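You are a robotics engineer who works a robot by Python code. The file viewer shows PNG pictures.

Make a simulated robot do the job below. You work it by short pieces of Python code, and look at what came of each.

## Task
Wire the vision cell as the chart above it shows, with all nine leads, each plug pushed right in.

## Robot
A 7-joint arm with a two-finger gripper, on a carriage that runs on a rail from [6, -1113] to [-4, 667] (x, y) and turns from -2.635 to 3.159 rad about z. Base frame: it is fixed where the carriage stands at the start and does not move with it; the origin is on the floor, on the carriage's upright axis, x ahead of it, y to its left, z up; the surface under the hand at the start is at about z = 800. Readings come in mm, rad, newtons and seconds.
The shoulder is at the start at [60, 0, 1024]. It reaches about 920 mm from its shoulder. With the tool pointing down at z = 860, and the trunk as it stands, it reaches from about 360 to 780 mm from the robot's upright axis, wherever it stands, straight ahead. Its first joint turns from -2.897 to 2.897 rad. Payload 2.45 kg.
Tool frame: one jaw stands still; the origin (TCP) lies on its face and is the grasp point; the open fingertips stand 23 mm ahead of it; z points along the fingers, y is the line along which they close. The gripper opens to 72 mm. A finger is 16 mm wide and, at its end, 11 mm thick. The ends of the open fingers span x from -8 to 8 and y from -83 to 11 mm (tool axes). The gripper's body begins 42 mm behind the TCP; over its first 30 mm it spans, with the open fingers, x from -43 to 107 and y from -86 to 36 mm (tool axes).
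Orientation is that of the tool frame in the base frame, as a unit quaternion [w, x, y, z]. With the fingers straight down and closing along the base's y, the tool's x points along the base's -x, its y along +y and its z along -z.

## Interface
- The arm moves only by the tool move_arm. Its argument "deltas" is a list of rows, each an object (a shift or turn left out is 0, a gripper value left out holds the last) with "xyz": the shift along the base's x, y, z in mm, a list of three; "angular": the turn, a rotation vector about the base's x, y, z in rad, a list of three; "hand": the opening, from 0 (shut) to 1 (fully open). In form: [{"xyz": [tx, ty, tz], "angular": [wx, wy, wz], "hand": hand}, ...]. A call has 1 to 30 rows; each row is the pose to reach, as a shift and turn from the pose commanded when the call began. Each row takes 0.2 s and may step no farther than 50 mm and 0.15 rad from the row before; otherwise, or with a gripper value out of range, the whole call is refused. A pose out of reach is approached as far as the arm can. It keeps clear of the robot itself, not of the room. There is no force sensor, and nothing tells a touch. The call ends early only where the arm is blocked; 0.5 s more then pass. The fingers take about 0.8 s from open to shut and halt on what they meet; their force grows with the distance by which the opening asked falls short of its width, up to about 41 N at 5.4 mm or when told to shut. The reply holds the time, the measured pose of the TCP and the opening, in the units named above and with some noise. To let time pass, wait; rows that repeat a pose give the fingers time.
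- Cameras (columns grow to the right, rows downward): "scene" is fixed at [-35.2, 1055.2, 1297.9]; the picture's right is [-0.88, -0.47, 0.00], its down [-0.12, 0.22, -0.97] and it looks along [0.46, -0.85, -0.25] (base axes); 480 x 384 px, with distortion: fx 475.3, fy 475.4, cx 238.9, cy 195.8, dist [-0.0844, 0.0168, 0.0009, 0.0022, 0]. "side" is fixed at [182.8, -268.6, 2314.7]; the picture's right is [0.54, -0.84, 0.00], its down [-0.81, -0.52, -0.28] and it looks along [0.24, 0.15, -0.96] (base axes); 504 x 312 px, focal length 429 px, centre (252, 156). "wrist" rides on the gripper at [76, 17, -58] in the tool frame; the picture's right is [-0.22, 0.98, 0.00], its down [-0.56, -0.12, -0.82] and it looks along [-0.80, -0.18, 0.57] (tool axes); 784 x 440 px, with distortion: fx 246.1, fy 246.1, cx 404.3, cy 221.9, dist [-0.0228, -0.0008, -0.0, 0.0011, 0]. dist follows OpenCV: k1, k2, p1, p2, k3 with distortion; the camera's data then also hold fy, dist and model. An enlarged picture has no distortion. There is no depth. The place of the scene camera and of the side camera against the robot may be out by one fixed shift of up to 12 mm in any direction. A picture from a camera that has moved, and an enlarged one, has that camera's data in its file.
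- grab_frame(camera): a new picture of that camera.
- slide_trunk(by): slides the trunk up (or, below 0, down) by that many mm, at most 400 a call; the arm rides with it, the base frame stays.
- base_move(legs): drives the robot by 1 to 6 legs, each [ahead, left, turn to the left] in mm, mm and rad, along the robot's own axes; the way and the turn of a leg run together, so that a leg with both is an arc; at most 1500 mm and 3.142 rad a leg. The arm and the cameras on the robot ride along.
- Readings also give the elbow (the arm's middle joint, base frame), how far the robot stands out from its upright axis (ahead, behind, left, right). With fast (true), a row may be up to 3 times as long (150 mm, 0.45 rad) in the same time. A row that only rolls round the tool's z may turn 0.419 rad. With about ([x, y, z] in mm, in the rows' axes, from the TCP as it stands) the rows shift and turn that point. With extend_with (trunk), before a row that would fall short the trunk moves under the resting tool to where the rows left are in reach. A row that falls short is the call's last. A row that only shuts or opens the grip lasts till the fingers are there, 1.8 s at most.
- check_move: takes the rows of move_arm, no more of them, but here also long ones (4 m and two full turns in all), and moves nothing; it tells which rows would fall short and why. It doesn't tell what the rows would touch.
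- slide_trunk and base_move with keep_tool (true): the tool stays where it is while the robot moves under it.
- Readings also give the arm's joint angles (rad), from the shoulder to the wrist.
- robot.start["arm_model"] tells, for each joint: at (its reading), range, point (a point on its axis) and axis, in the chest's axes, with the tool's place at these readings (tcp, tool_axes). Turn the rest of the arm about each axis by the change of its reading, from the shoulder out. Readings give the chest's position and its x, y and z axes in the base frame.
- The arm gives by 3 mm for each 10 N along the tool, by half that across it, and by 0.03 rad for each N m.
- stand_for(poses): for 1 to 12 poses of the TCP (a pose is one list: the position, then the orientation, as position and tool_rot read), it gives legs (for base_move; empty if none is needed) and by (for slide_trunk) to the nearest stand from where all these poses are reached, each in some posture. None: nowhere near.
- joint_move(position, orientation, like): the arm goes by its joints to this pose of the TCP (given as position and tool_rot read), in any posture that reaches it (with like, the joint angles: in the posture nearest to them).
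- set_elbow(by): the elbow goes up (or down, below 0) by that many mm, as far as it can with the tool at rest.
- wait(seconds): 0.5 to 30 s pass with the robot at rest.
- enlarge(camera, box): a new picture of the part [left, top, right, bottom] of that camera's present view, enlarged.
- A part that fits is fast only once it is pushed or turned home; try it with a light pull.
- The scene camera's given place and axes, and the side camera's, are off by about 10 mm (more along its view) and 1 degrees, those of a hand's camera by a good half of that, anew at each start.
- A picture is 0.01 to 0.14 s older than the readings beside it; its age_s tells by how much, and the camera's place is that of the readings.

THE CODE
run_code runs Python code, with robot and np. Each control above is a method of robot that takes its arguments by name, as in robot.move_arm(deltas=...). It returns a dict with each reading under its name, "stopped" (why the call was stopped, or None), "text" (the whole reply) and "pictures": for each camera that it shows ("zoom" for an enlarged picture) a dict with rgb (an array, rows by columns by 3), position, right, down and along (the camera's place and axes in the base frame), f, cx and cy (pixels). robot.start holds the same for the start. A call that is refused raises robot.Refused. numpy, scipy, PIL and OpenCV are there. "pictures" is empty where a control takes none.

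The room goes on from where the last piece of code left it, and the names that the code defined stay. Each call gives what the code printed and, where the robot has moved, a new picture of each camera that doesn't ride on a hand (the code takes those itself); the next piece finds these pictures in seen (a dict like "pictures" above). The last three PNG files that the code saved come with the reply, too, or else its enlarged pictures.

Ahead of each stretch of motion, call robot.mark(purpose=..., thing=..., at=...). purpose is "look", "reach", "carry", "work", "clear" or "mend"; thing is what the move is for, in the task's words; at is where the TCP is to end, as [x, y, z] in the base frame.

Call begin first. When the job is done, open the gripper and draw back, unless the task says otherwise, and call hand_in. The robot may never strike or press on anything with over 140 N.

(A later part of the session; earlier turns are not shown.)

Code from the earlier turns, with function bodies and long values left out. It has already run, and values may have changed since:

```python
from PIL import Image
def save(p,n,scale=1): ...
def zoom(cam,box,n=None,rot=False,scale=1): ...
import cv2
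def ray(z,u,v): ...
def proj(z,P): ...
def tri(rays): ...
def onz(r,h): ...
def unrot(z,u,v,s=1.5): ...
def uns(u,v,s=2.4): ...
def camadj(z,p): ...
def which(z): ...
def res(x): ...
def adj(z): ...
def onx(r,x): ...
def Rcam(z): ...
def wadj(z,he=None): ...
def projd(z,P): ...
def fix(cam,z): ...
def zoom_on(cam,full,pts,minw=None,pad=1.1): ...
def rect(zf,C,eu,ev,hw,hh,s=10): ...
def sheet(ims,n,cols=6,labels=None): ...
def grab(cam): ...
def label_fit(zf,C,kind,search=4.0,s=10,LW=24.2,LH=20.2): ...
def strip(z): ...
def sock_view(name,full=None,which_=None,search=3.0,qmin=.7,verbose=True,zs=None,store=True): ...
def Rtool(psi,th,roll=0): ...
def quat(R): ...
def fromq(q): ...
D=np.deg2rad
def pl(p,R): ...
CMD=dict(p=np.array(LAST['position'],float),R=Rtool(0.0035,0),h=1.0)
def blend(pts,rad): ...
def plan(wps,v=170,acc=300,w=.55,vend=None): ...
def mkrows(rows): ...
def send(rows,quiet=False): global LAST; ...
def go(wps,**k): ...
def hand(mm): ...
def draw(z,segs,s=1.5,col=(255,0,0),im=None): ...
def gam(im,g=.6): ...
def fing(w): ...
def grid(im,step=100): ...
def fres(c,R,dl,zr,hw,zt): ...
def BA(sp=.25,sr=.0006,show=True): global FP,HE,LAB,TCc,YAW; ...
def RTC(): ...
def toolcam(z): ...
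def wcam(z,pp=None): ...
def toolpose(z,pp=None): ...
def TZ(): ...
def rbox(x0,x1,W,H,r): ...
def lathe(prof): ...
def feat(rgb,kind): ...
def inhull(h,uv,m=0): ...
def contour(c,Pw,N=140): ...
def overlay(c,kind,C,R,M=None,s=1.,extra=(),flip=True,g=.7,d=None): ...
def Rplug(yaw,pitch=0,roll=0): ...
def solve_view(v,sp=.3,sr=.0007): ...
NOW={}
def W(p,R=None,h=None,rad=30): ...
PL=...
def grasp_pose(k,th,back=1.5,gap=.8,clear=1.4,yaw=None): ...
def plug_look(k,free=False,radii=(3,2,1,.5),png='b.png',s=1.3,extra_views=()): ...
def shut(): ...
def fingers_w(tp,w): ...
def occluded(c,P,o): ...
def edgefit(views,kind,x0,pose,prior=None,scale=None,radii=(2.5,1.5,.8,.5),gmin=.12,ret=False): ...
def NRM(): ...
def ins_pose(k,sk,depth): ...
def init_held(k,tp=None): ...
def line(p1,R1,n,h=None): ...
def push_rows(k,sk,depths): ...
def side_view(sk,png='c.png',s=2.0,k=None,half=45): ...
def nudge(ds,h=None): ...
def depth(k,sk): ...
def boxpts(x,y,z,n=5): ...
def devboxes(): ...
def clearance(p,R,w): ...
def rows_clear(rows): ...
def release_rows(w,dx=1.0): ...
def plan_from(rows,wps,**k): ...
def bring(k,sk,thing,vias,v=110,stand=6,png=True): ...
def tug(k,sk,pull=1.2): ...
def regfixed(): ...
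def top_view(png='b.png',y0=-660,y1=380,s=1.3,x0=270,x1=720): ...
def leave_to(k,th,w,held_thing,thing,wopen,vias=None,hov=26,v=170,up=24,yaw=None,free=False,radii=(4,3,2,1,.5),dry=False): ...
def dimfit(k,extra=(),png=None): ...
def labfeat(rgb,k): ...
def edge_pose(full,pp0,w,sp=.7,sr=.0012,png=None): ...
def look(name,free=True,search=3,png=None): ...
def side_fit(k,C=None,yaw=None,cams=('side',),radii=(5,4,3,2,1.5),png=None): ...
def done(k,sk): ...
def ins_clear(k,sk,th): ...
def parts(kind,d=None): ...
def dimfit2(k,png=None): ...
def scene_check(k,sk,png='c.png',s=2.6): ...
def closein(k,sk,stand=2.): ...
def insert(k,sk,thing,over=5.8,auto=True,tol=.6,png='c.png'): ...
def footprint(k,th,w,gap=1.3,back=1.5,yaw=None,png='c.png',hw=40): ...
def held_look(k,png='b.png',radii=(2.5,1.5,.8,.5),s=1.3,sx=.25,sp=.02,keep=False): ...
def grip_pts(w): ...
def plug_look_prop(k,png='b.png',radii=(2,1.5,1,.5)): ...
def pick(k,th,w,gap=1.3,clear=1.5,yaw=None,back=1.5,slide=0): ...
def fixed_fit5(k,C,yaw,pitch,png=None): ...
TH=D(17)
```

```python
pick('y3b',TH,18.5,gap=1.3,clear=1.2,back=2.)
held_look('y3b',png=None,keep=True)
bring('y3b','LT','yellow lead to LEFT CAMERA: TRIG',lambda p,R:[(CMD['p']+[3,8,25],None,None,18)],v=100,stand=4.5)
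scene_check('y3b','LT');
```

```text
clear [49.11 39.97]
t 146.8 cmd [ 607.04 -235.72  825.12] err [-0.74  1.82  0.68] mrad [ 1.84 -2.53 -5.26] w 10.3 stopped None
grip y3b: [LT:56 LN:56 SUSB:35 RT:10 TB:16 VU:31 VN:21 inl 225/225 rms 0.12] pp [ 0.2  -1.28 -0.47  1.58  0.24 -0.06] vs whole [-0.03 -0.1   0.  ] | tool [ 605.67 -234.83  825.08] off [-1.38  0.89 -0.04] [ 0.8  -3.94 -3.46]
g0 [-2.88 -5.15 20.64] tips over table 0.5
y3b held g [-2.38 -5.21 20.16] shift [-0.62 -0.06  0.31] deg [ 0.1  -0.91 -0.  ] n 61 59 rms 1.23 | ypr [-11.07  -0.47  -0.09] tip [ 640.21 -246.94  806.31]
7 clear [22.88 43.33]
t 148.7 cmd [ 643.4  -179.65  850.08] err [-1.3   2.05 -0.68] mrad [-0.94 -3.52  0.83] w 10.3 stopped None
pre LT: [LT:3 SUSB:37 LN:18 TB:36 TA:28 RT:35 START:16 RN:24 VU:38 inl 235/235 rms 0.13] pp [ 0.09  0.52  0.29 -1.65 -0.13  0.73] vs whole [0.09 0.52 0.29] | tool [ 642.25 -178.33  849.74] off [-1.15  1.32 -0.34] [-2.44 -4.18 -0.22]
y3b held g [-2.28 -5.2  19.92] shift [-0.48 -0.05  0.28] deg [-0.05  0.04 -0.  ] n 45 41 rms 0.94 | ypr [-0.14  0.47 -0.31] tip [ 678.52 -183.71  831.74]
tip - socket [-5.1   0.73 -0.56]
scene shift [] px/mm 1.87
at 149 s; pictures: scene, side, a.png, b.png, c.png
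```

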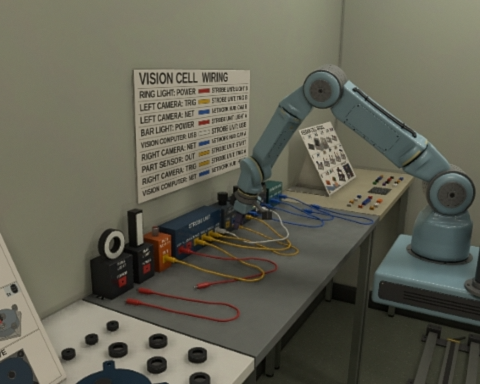

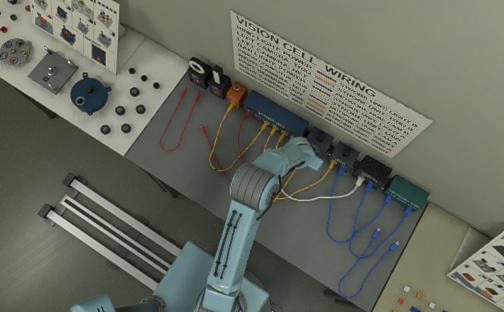

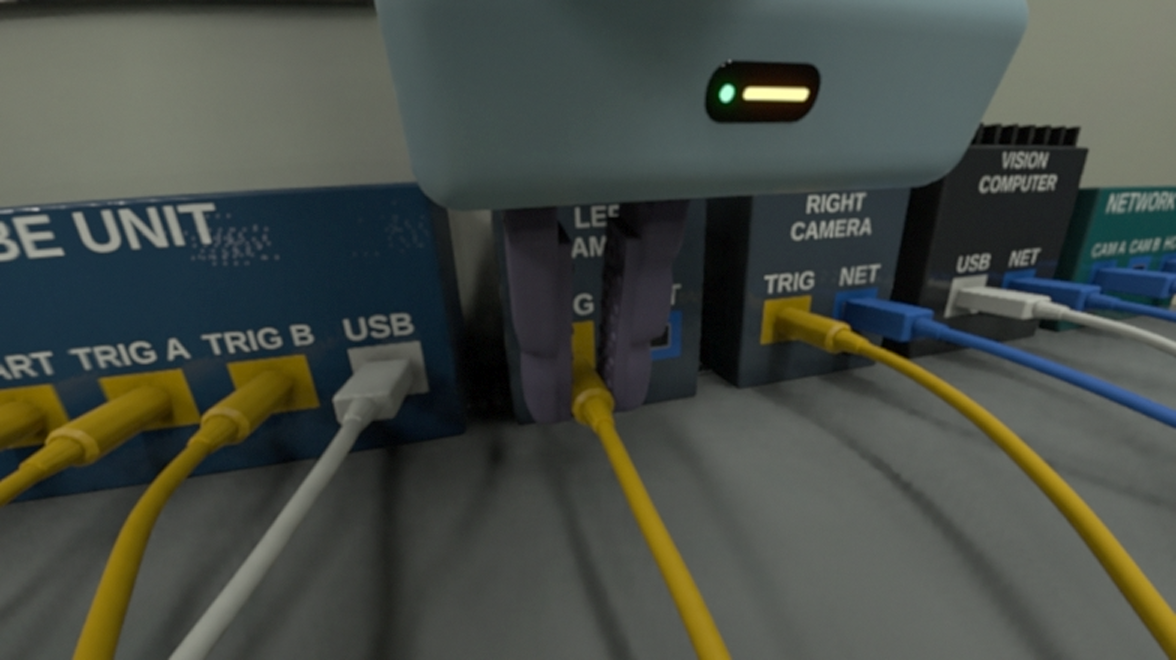

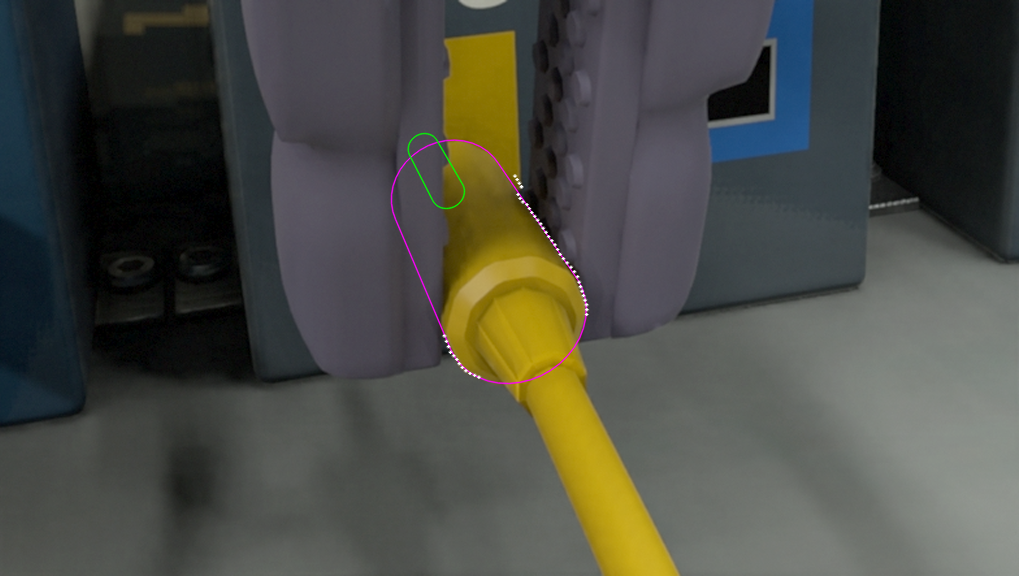

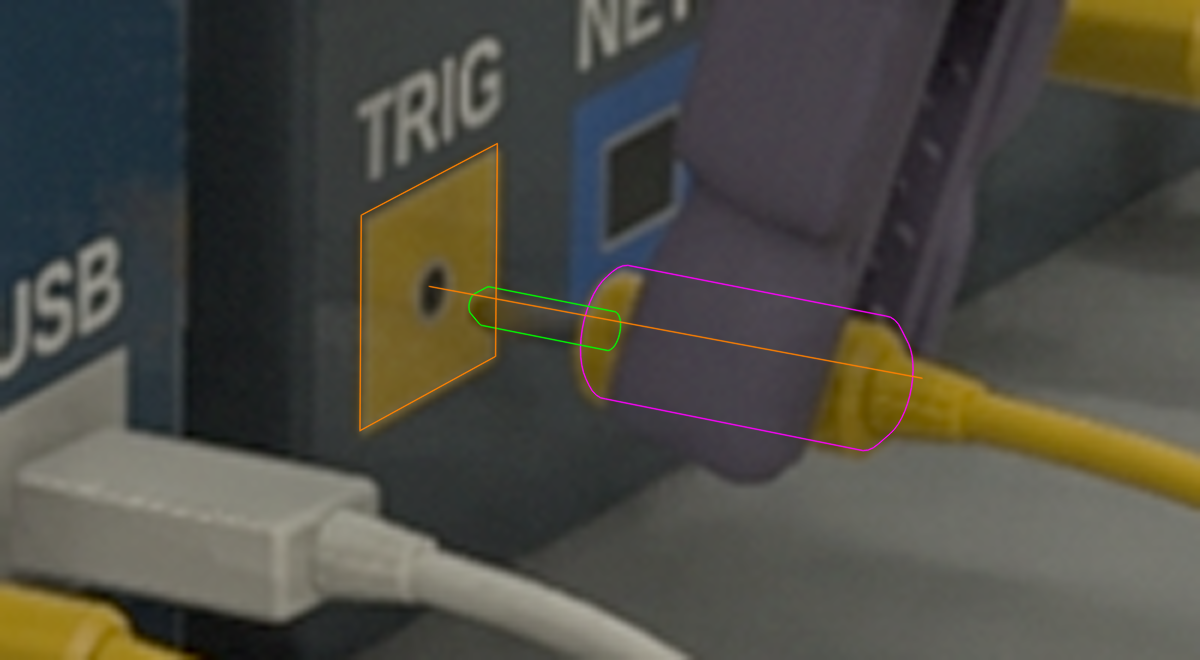

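```python
insert('y3b','LT','yellow plug into LEFT CAMERA: TRIG',over=5.0)
top_view('b.png',y0=-680,y1=-100,s=2.2)
side_fit('b3a',C=(549,-537),yaw=-1,cams=('side','scene'));side_fit('b3b',C=(541,-609),yaw=-15,cams=('side','scene'))
z=zoom('scene',[255,190,385,245],'a.png',False,2.6)
```

```text
t 150.6 cmd [ 667.8  -180.65  850.96] err [-5.9   2.45  0.94] mrad [ 0.86 10.67 -1.27] w 10.3 stopped None
in LT: [LT:3 SUSB:27 LN:31 TB:36 TA:27 RT:35 RN:25 VU:32 VN:22 inl 238/238 rms 0.12] pp [-0.88  0.2  -0.69 -0.79  0.04  0.49] vs whole [-0.88  0.2  -0.69] | tool [ 661.39 -179.17  851.29] off [-6.41  1.48  0.34] [-1.26 11.91 -2.13]
depth 14.09 lat 0.21 up -0.22 give [-5.27  0.16  0.67]
t 151.3 cmd [ 661.34 -180.68  850.96] err [0.36 2.38 0.74] mrad [0.59 0.49 0.7 ] w 10.3 stopped None
pull LT: [LT:3 SUSB:26 LN:31 TB:36 TA:27 RT:35 RN:25 VU:35 VN:22 inl 240/240 rms 0.14] pp [ 0.46 -1.65 -0.52  0.91  0.6  -0.38] vs whole [ 0.46 -1.65 -0.52] | tool [ 661.15 -179.28  851.04] off [-0.19  1.4   0.08] [-1.28  0.9   0.62]
depth 14.08 lat 0.21 up -0.07 give [0.96 0.08 0.42]
HOLDS -0.02
side fit b3a [ 546.58 -537.2   806.3 ] yaw -0.9 moved [ 6.95 -3.53  0.  ] 246 167 0.83
side fit b3b [ 541.26 -607.79  806.3 ] yaw -15.5 moved [-1.25 -0.94  0.  ] 244 159 0.86
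at 151 s; pictures: scene, side, c.png, b.png, a.png
```

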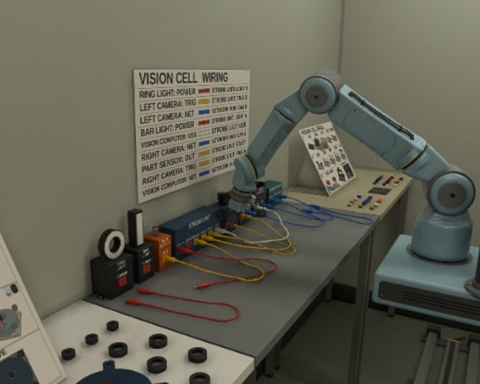

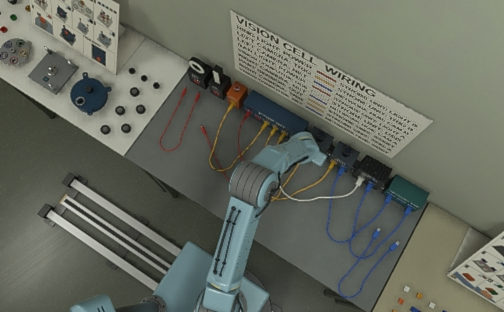

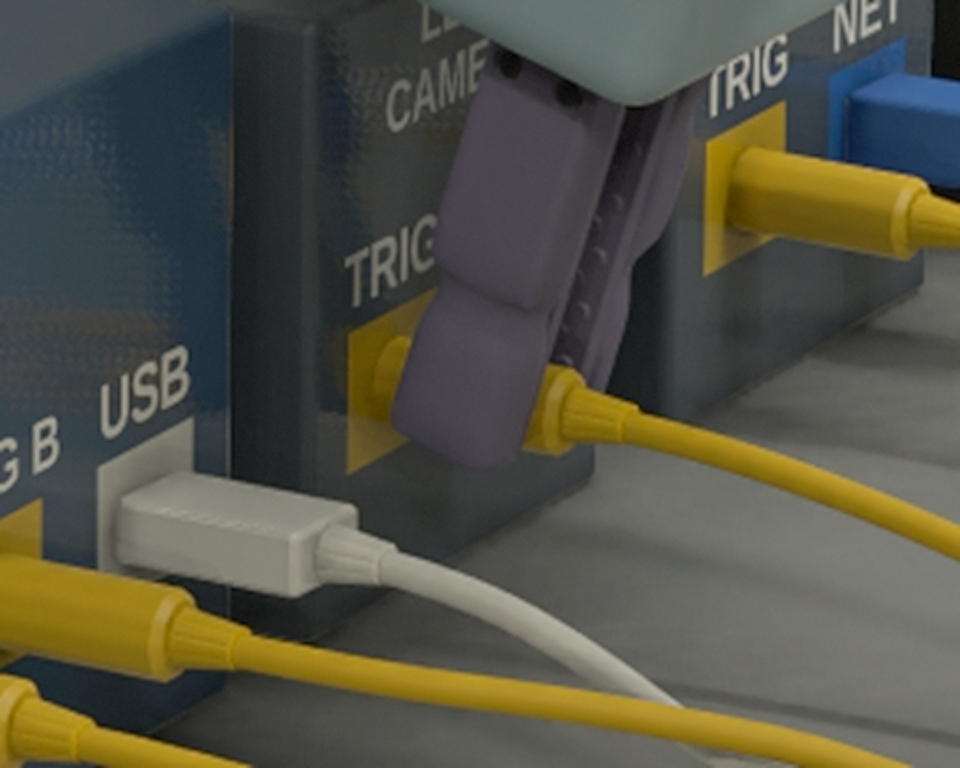

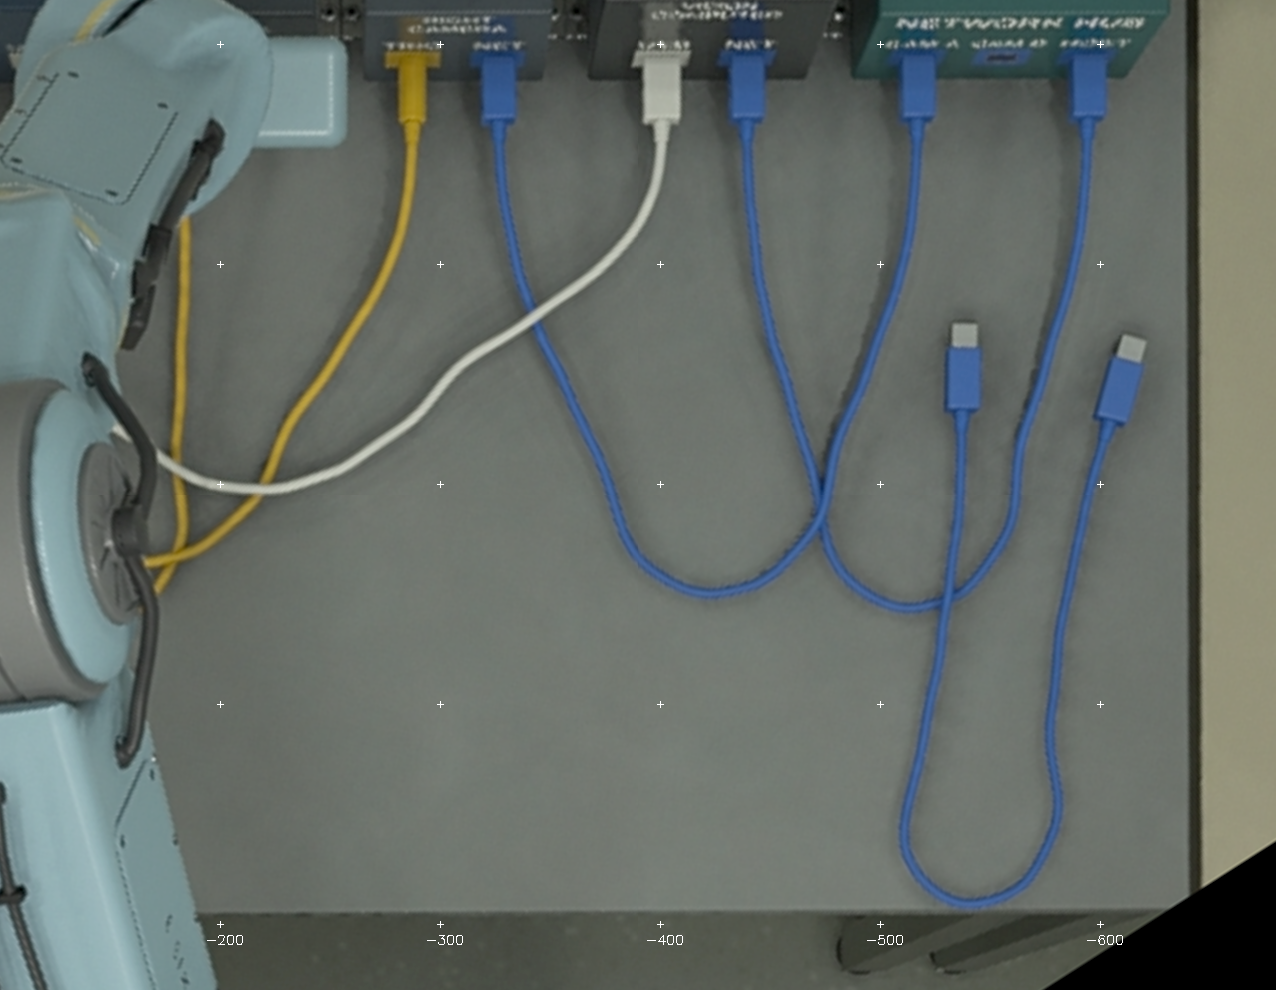

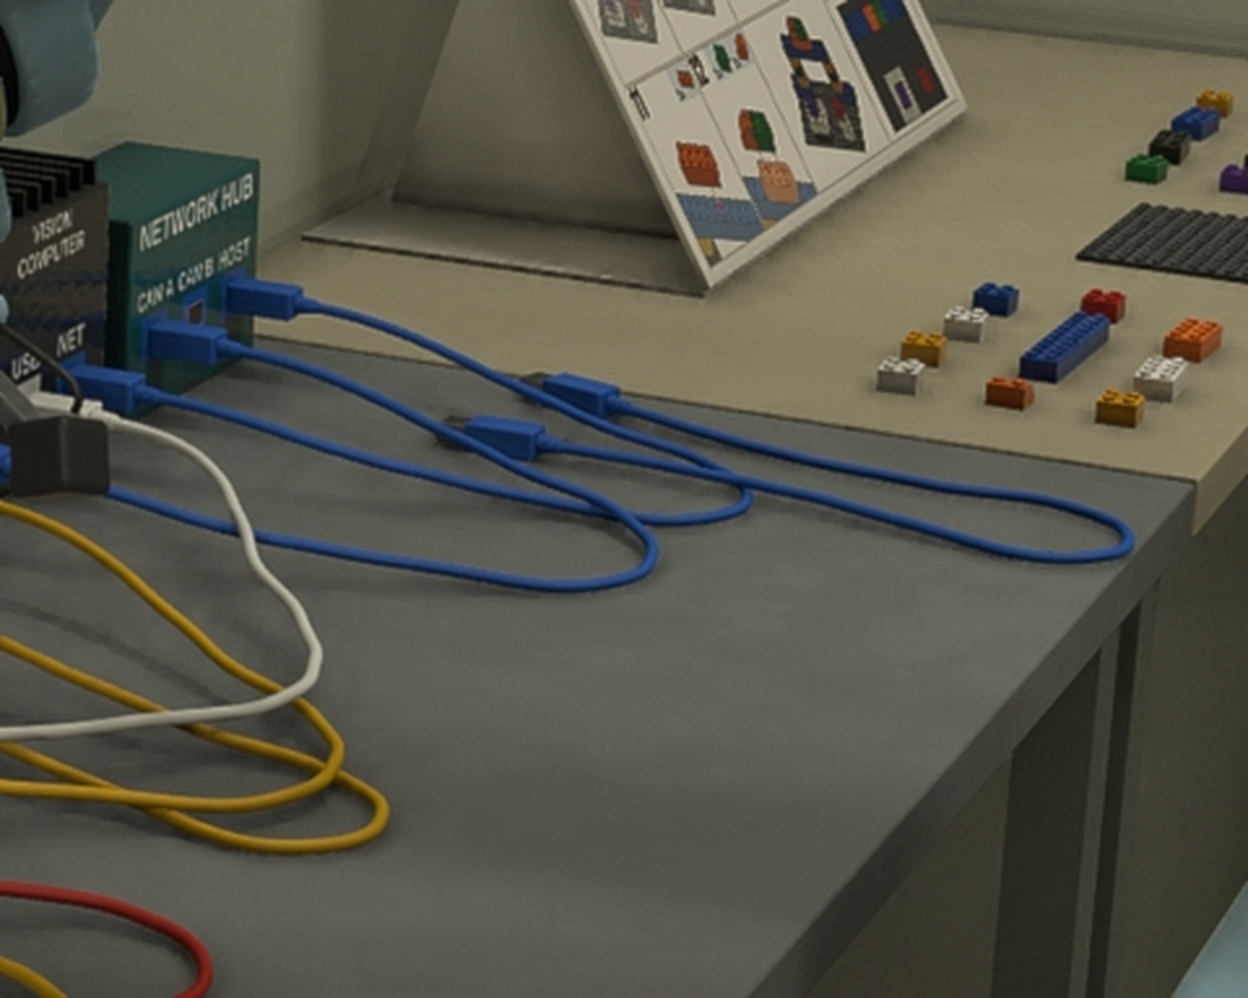

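```python
done('y3b','LT');TH=D(18)
PL['b3b']['C']=PL['b3b']['C']+[1,1,0]
leave_to('b3b',TH,23,'yellow plug in LEFT CAMERA: TRIG','blue lead for NETWORK HUB: CAM B',17,v=210,up=26,vias=lambda p,R:[W([625,-260,888],None,None,30)])
footprint('b3b',TH,23);plug_look('b3a',png=None);
```

```text
18 clear [ 7.88 64.09]
t 155.6 cmd [ 534.54 -596.57  852.38] err [-0.04  1.77 -0.18] mrad [ 3.8  -0.93  3.19] w 23.3 stopped None
hover b3b: [CB:56 HOST:36 CA:35 VN:34 VU:15 inl 176/176 rms 0.08] pp [ 0.99 -0.09 -0.3  -0.64  0.03  0.07] vs whole [ 0.78  0.03 -0.2 ] | tool [ 533.07 -595.14  852.01] off [-1.47  1.42 -0.37] [3.46 0.79 0.75]
b3b C [ 542.24 -606.5   806.47] moved [-0.02  0.29  0.17] ypr [-15.94   0.04   0.59] n 115 115 rms 0.52
b3a C [ 547.8  -535.96  806.36] moved [1.22 1.24 0.06] ypr [-1.62 -0.33 -0.6 ] n 119 117 rms 0.70
at 156 s; pictures: scene, side, a.png, b.png, c.png
```

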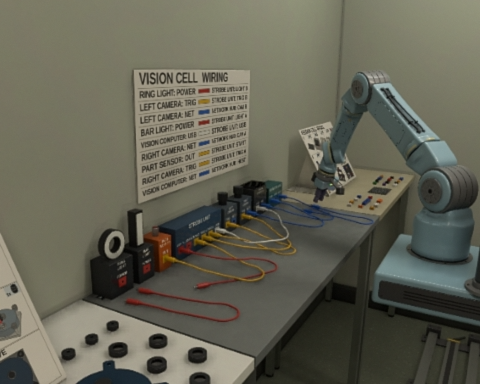

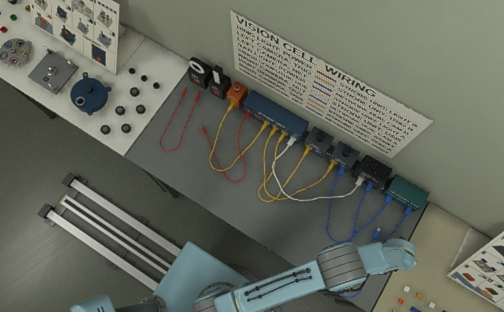

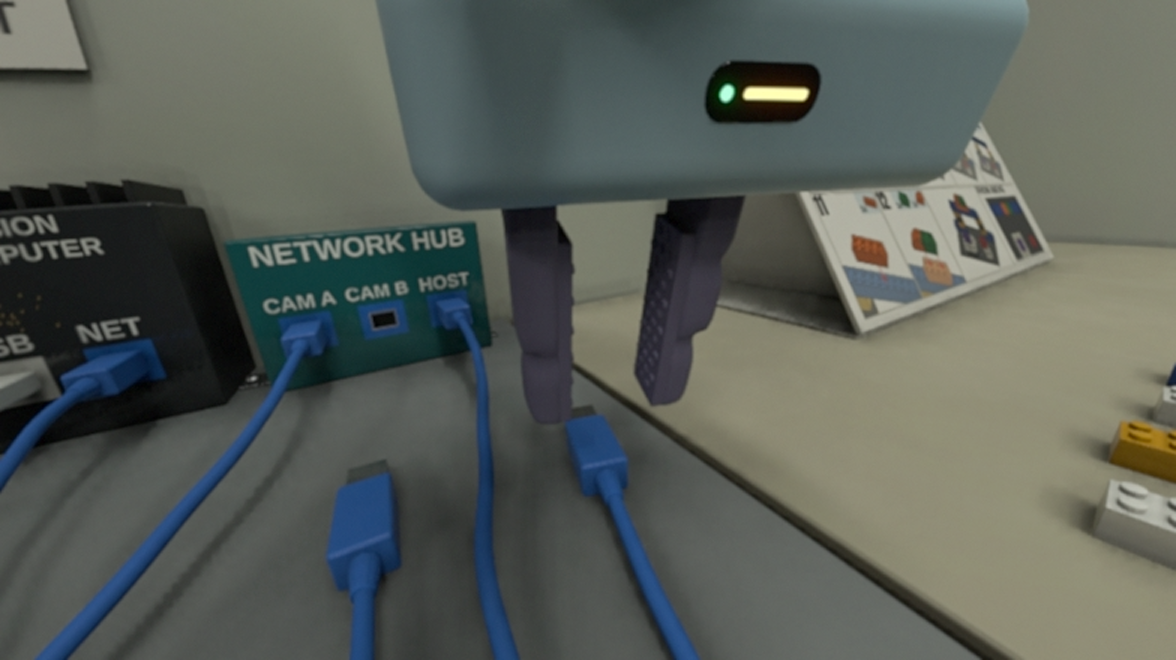

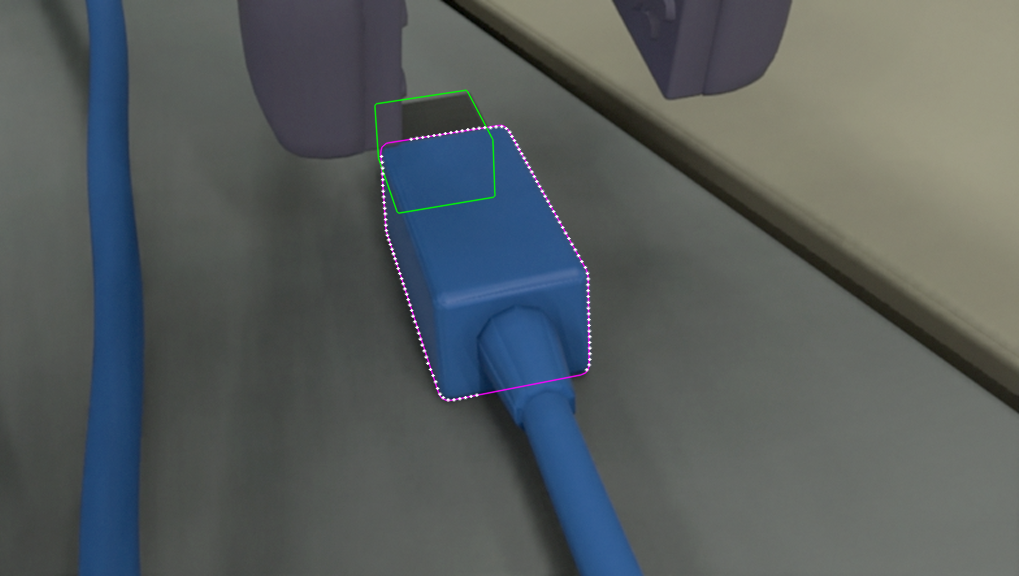

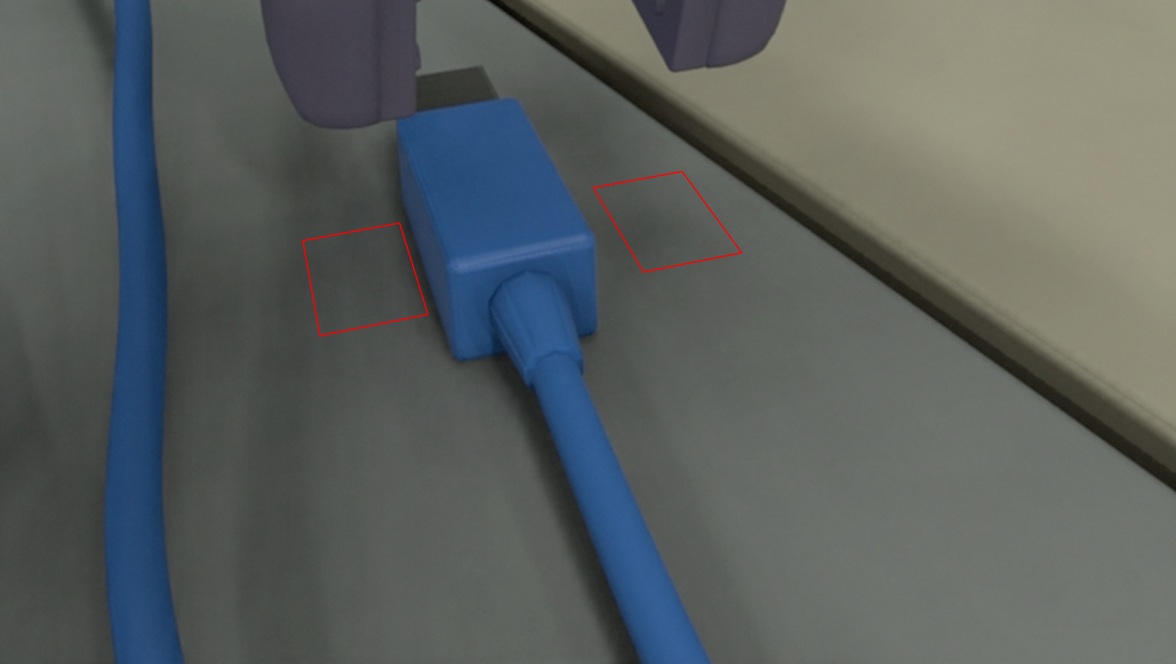

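```python
pick('b3b',TH,23,gap=1.3,clear=1.5)
held_look('b3b',png=None,keep=True)
bring('b3b','CB','blue lead to NETWORK HUB: CAM B',lambda p,R:[(CMD['p']+[12,-2,34],None,None,25),W([618,-596,873],Rtool(D(0),TH),None,25),W(p+[-9,-2,20],R,None,12)],v=120,stand=5.5)
top_view('c.png',y0=-680,y1=-300,s=3,x0=330,x1=700)
```

```text
clear [121.23  38.6 ]
t 157.6 cmd [ 538.53 -597.34  826.51] err [-0.43  1.44 -1.01] mrad [2.54 0.72 2.55] w 13.8 stopped None
grip b3b: [CB:56 HOST:35 CA:34 VN:33 inl 158/158 rms 0.07] pp [ 1.5   0.01  0.33 -0.57 -0.35 -0.32] vs whole [ 1.08  0.09 -0.14] | tool [ 538.07 -596.13  826.38] off [-0.46  1.21 -0.14] [1.64 0.67 2.78]
g0 [-0.34 -6.9  21.06] tips over table 1.7
b3b held g [-0.36 -6.82 21.09] shift [ 0.03  0.08 -0.02] deg [ 0.15 -0.64  0.15] n 71 70 rms 0.78 | ypr [-15.68  -0.61   0.05] tip [ 567.79 -611.61  806.17]
11 clear [23.55 41.78]
t 160.1 cmd [ 648.29 -543.64  852.52] err [-1.19  1.34  0.28] mrad [1.05 4.74 3.9 ] w 13.8 stopped None
pre CB: [CA:37 CB:10 HOST:4 VN:34 VU:27 inl 112/112 rms 0.07] pp [-0.22  0.35  0.09  0.2   0.06  0.33] vs whole [-0.22  0.35  0.09] | tool [ 647.1  -542.55  852.92] off [-1.2   1.09  0.4 ] [0.99 3.27 2.95]
b3b held g [-0.26 -6.78 20.9 ] shift [-0.14  0.12  0.15] deg [-0.08  0.04  0.09] n 69 57 rms 1.00 | ypr [ 0.17  0.06 -0.2 ] tip [ 679.95 -549.32  833.24]
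tip - socket [-5.42 -0.4   0.95]
at 161 s; pictures: scene, side, a.png, b.png, c.png
```

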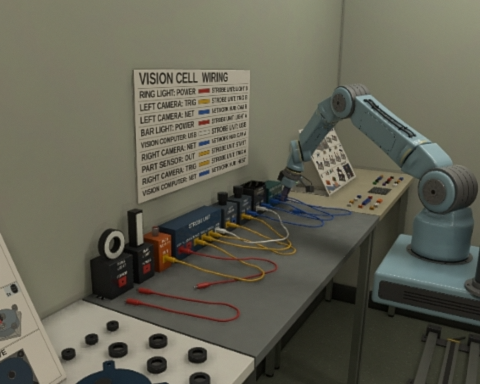

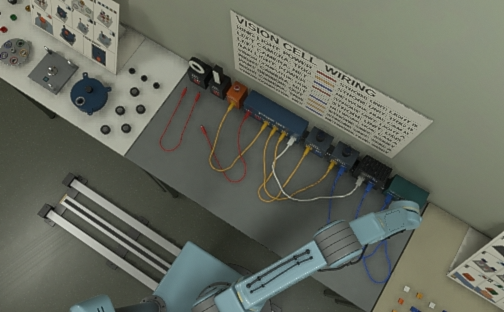

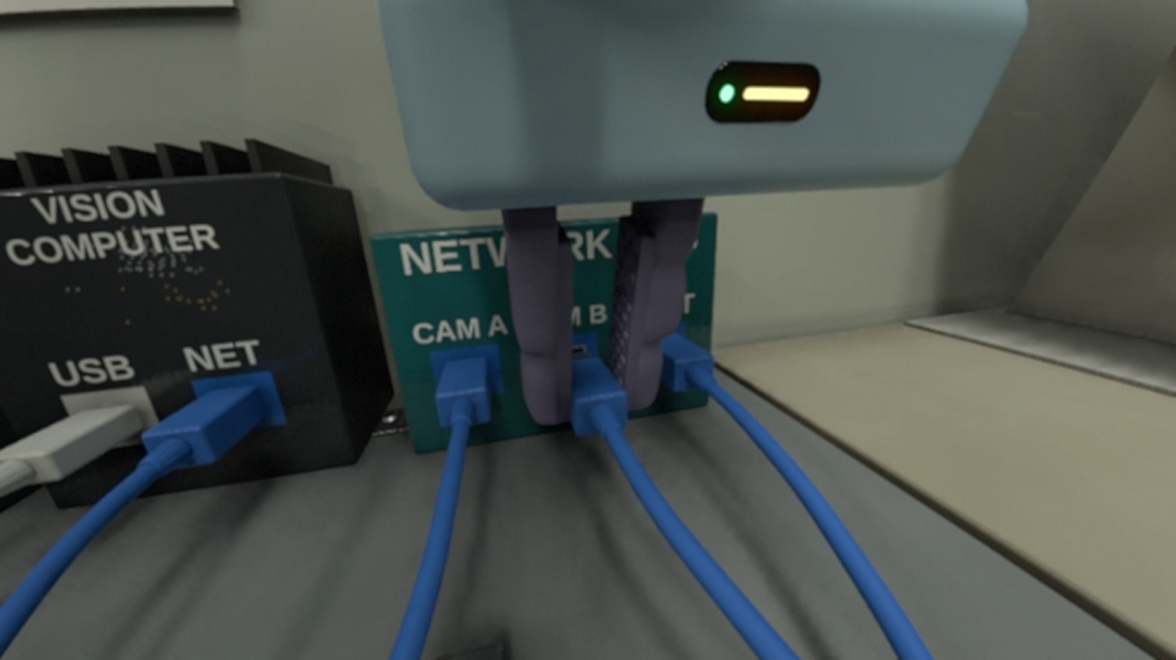

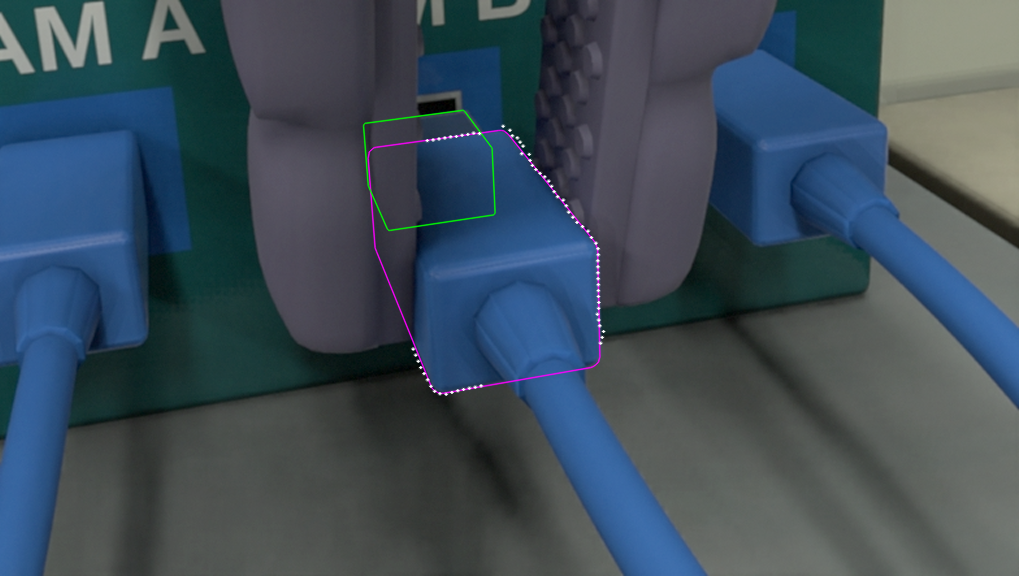

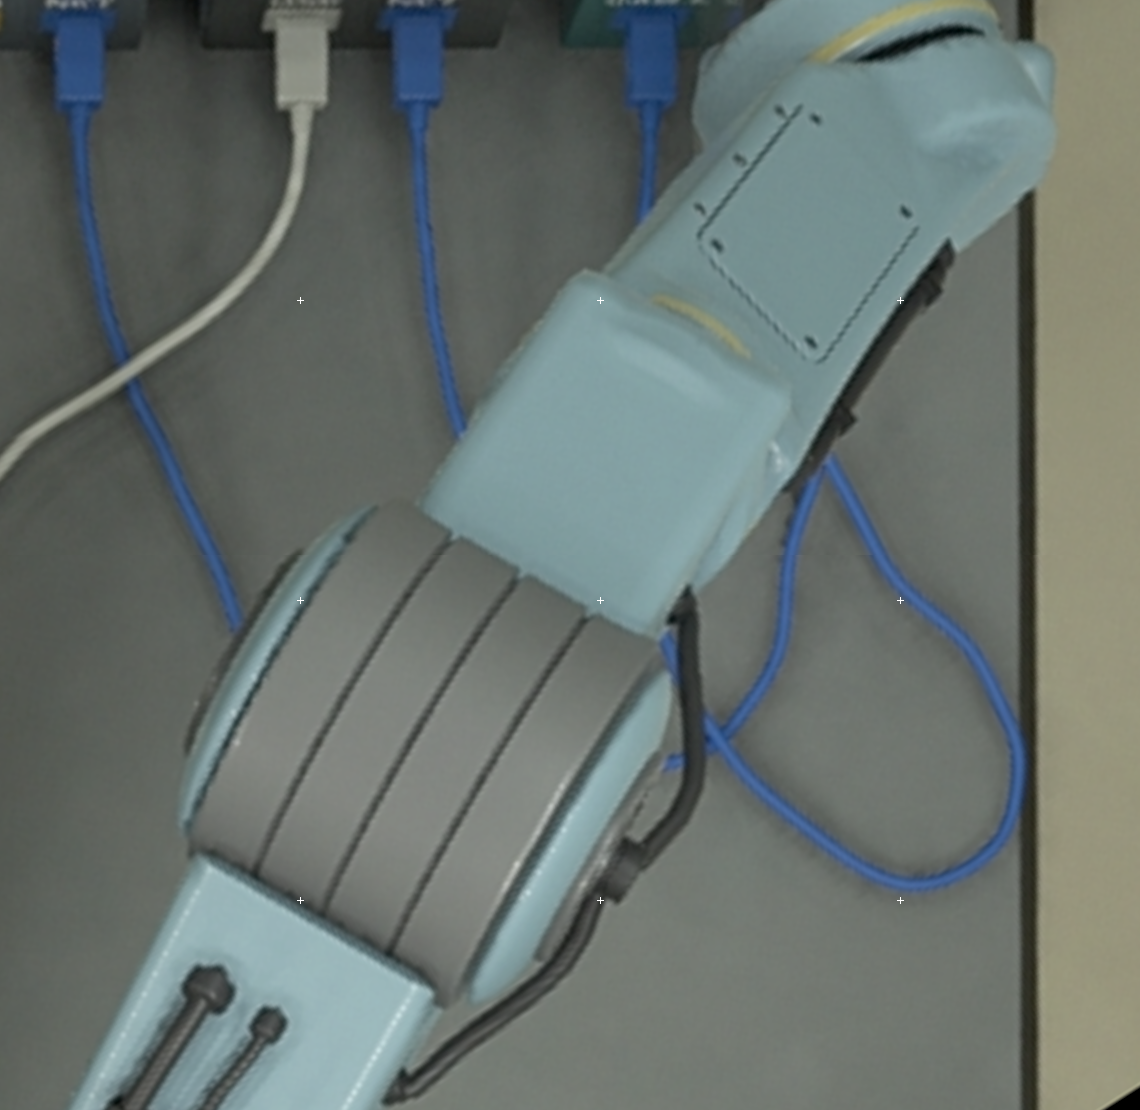

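```python
insert('b3b','CB','blue plug into NETWORK HUB: CAM B',over=5.8)
z=zoom('scene',[255,190,345,240],'a.png',False,2.6)
Image.fromarray(cv2.resize(gam(NOW['full']['rgb'],.8),None,fx=1.5,fy=1.5,interpolation=cv2.INTER_CUBIC)[::-1,::-1]).save('b.png')
```

```text
t 162.6 cmd [ 671.77 -543.28  851.63] err [-6.27  1.88 -0.13] mrad [ 0.22 15.83 -1.57] w 13.8 stopped None
in CB: [CA:36 CB:5 HOST:11 VN:34 VU:26 inl 112/112 rms 0.07] pp [-0.22 -0.55 -1.2  -0.99  0.45 -0.24] vs whole [-0.22 -0.55 -1.2 ] | tool [ 664.5  -542.17  852.57] off [-7.27  1.11  0.94] [ 1.17 16.64 -1.39]
depth 11.82 lat -0.17 up -0.06 give [-6.07  0.02  0.54]
t 163.5 cmd [ 664.5  -543.31  851.63] err [ 0.7   2.01 -0.53] mrad [-2.38  3.67  2.07] w 13.8 stopped None
pull CB: [CA:36 CB:5 HOST:11 VN:34 VU:26 inl 112/112 rms 0.09] pp [ 1.02 -0.12 -0.54 -1.42  0.08 -1.13] vs whole [ 1.02 -0.12 -0.54] | tool [ 664.18 -542.14  852.21] off [-0.32  1.18  0.59] [-3.11  4.25  1.25]
depth 11.77 lat -0.14 up 0.01 give [0.88 0.09 0.18]
HOLDS -0.05
at 163 s; pictures: scene, side, c.png, a.png, b.png
```

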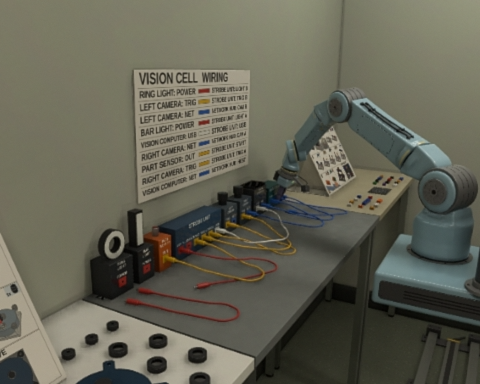

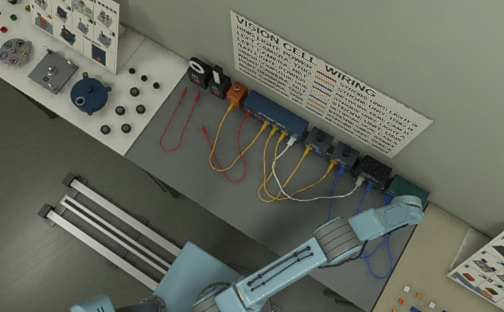

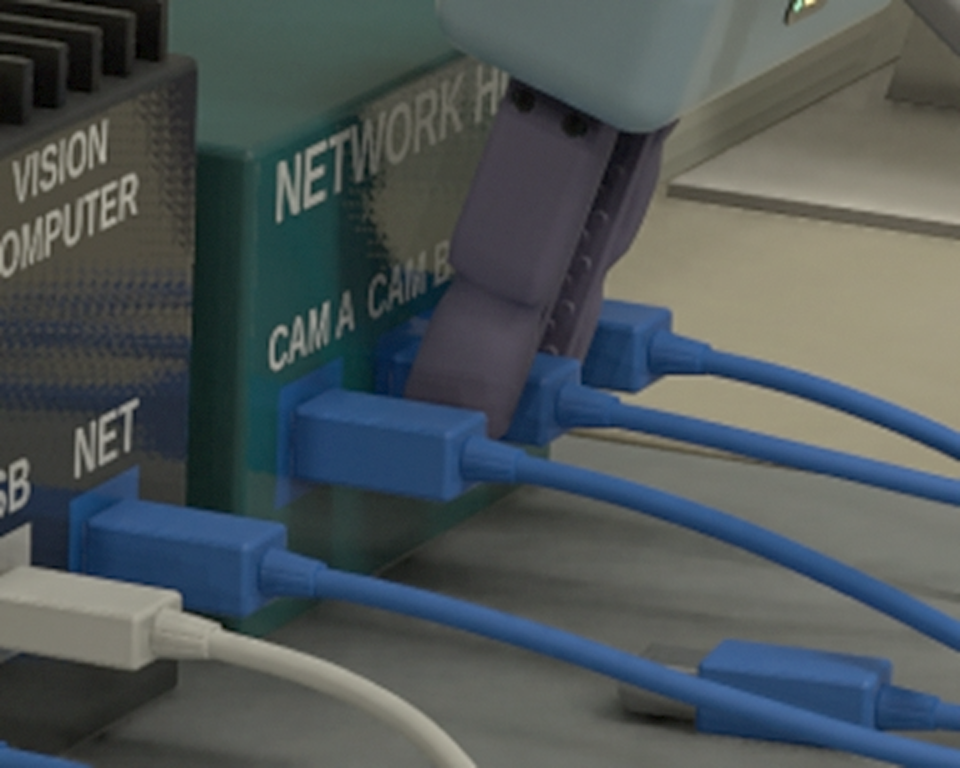

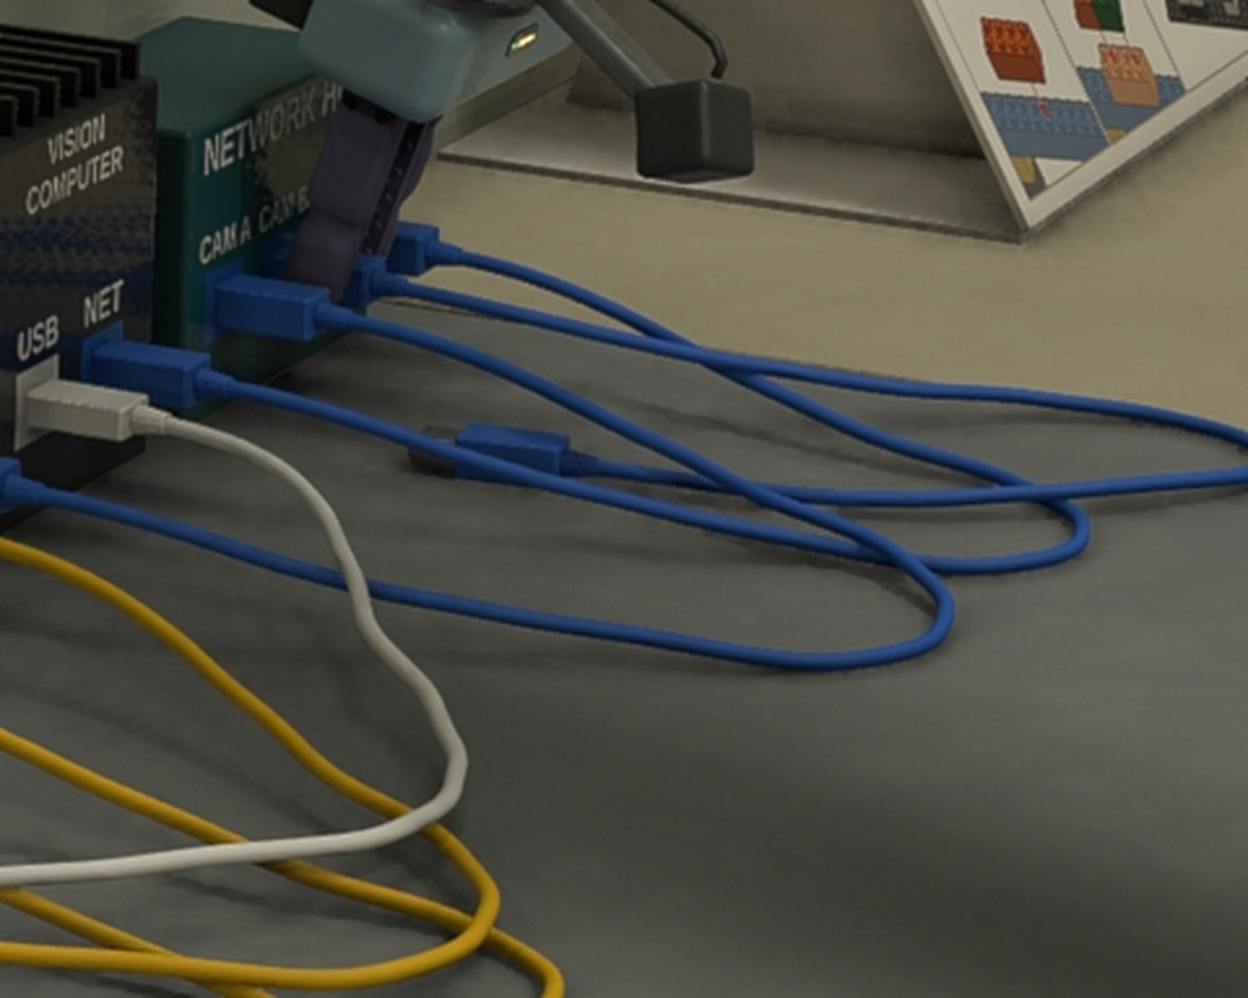

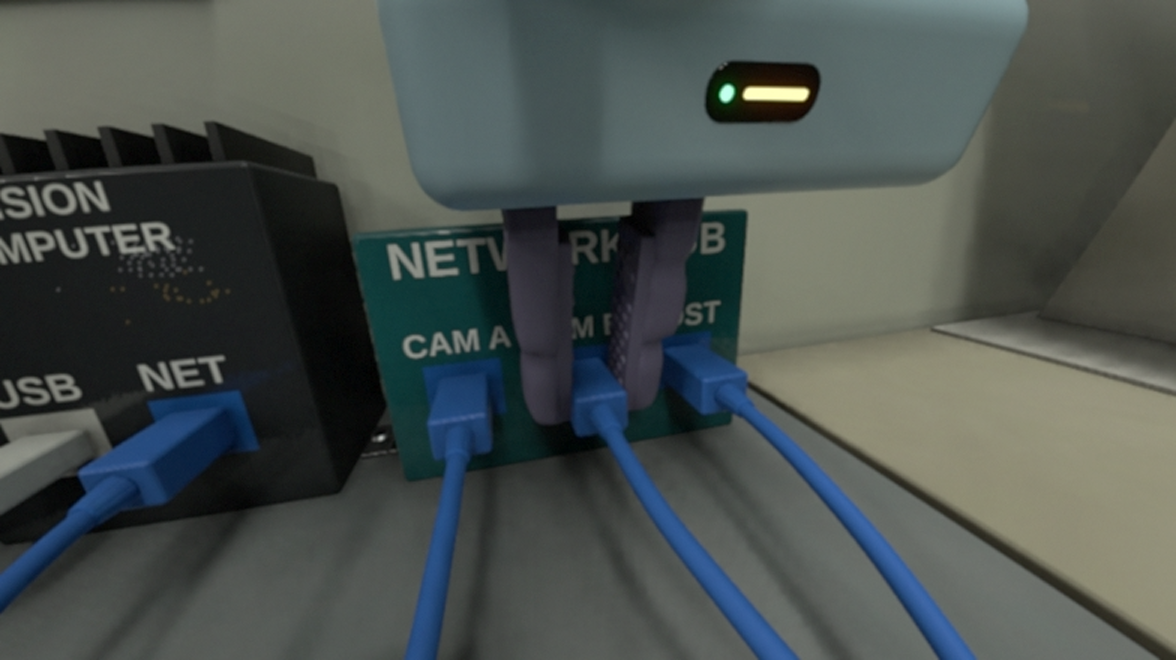

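```python
c=adj(z)
for uv in((513,452),(430,452),(590,466),(700,485),(800,497),(1030,493)):
    print(uv,onz(ray(c,*uns(*uv,2.6)),TZ()+(6 if uv[0]<600 else 3)))
C=onz(ray(c,*uns(513,452,2.6)),TZ()+6)
side_fit('b3a',C=C[:2],yaw=3,cams=('scene',),png='a.png',radii=(3,2,1.5,1))
top_view('c.png',y0=-680,y1=-300,s=3,x0=330,x1=700)
```

```text
(513, 452) [ 594.25 -497.92  806.3 ]
(430, 452) [ 613.05 -486.5   806.3 ]
(590, 466) [ 571.99 -496.66  806.3 ]
(700, 485) [ 544.44 -505.02  803.3 ]
(800, 497) [ 518.21 -508.57  803.3 ]
(1030, 493) [ 467.8  -543.25  803.3 ]
side fit b3a [ 593.68 -495.55  806.3 ] yaw 4.8 moved [45.89 40.41 -0.06] 120 111 0.76
at 163 s; pictures: a.png, c.png
```

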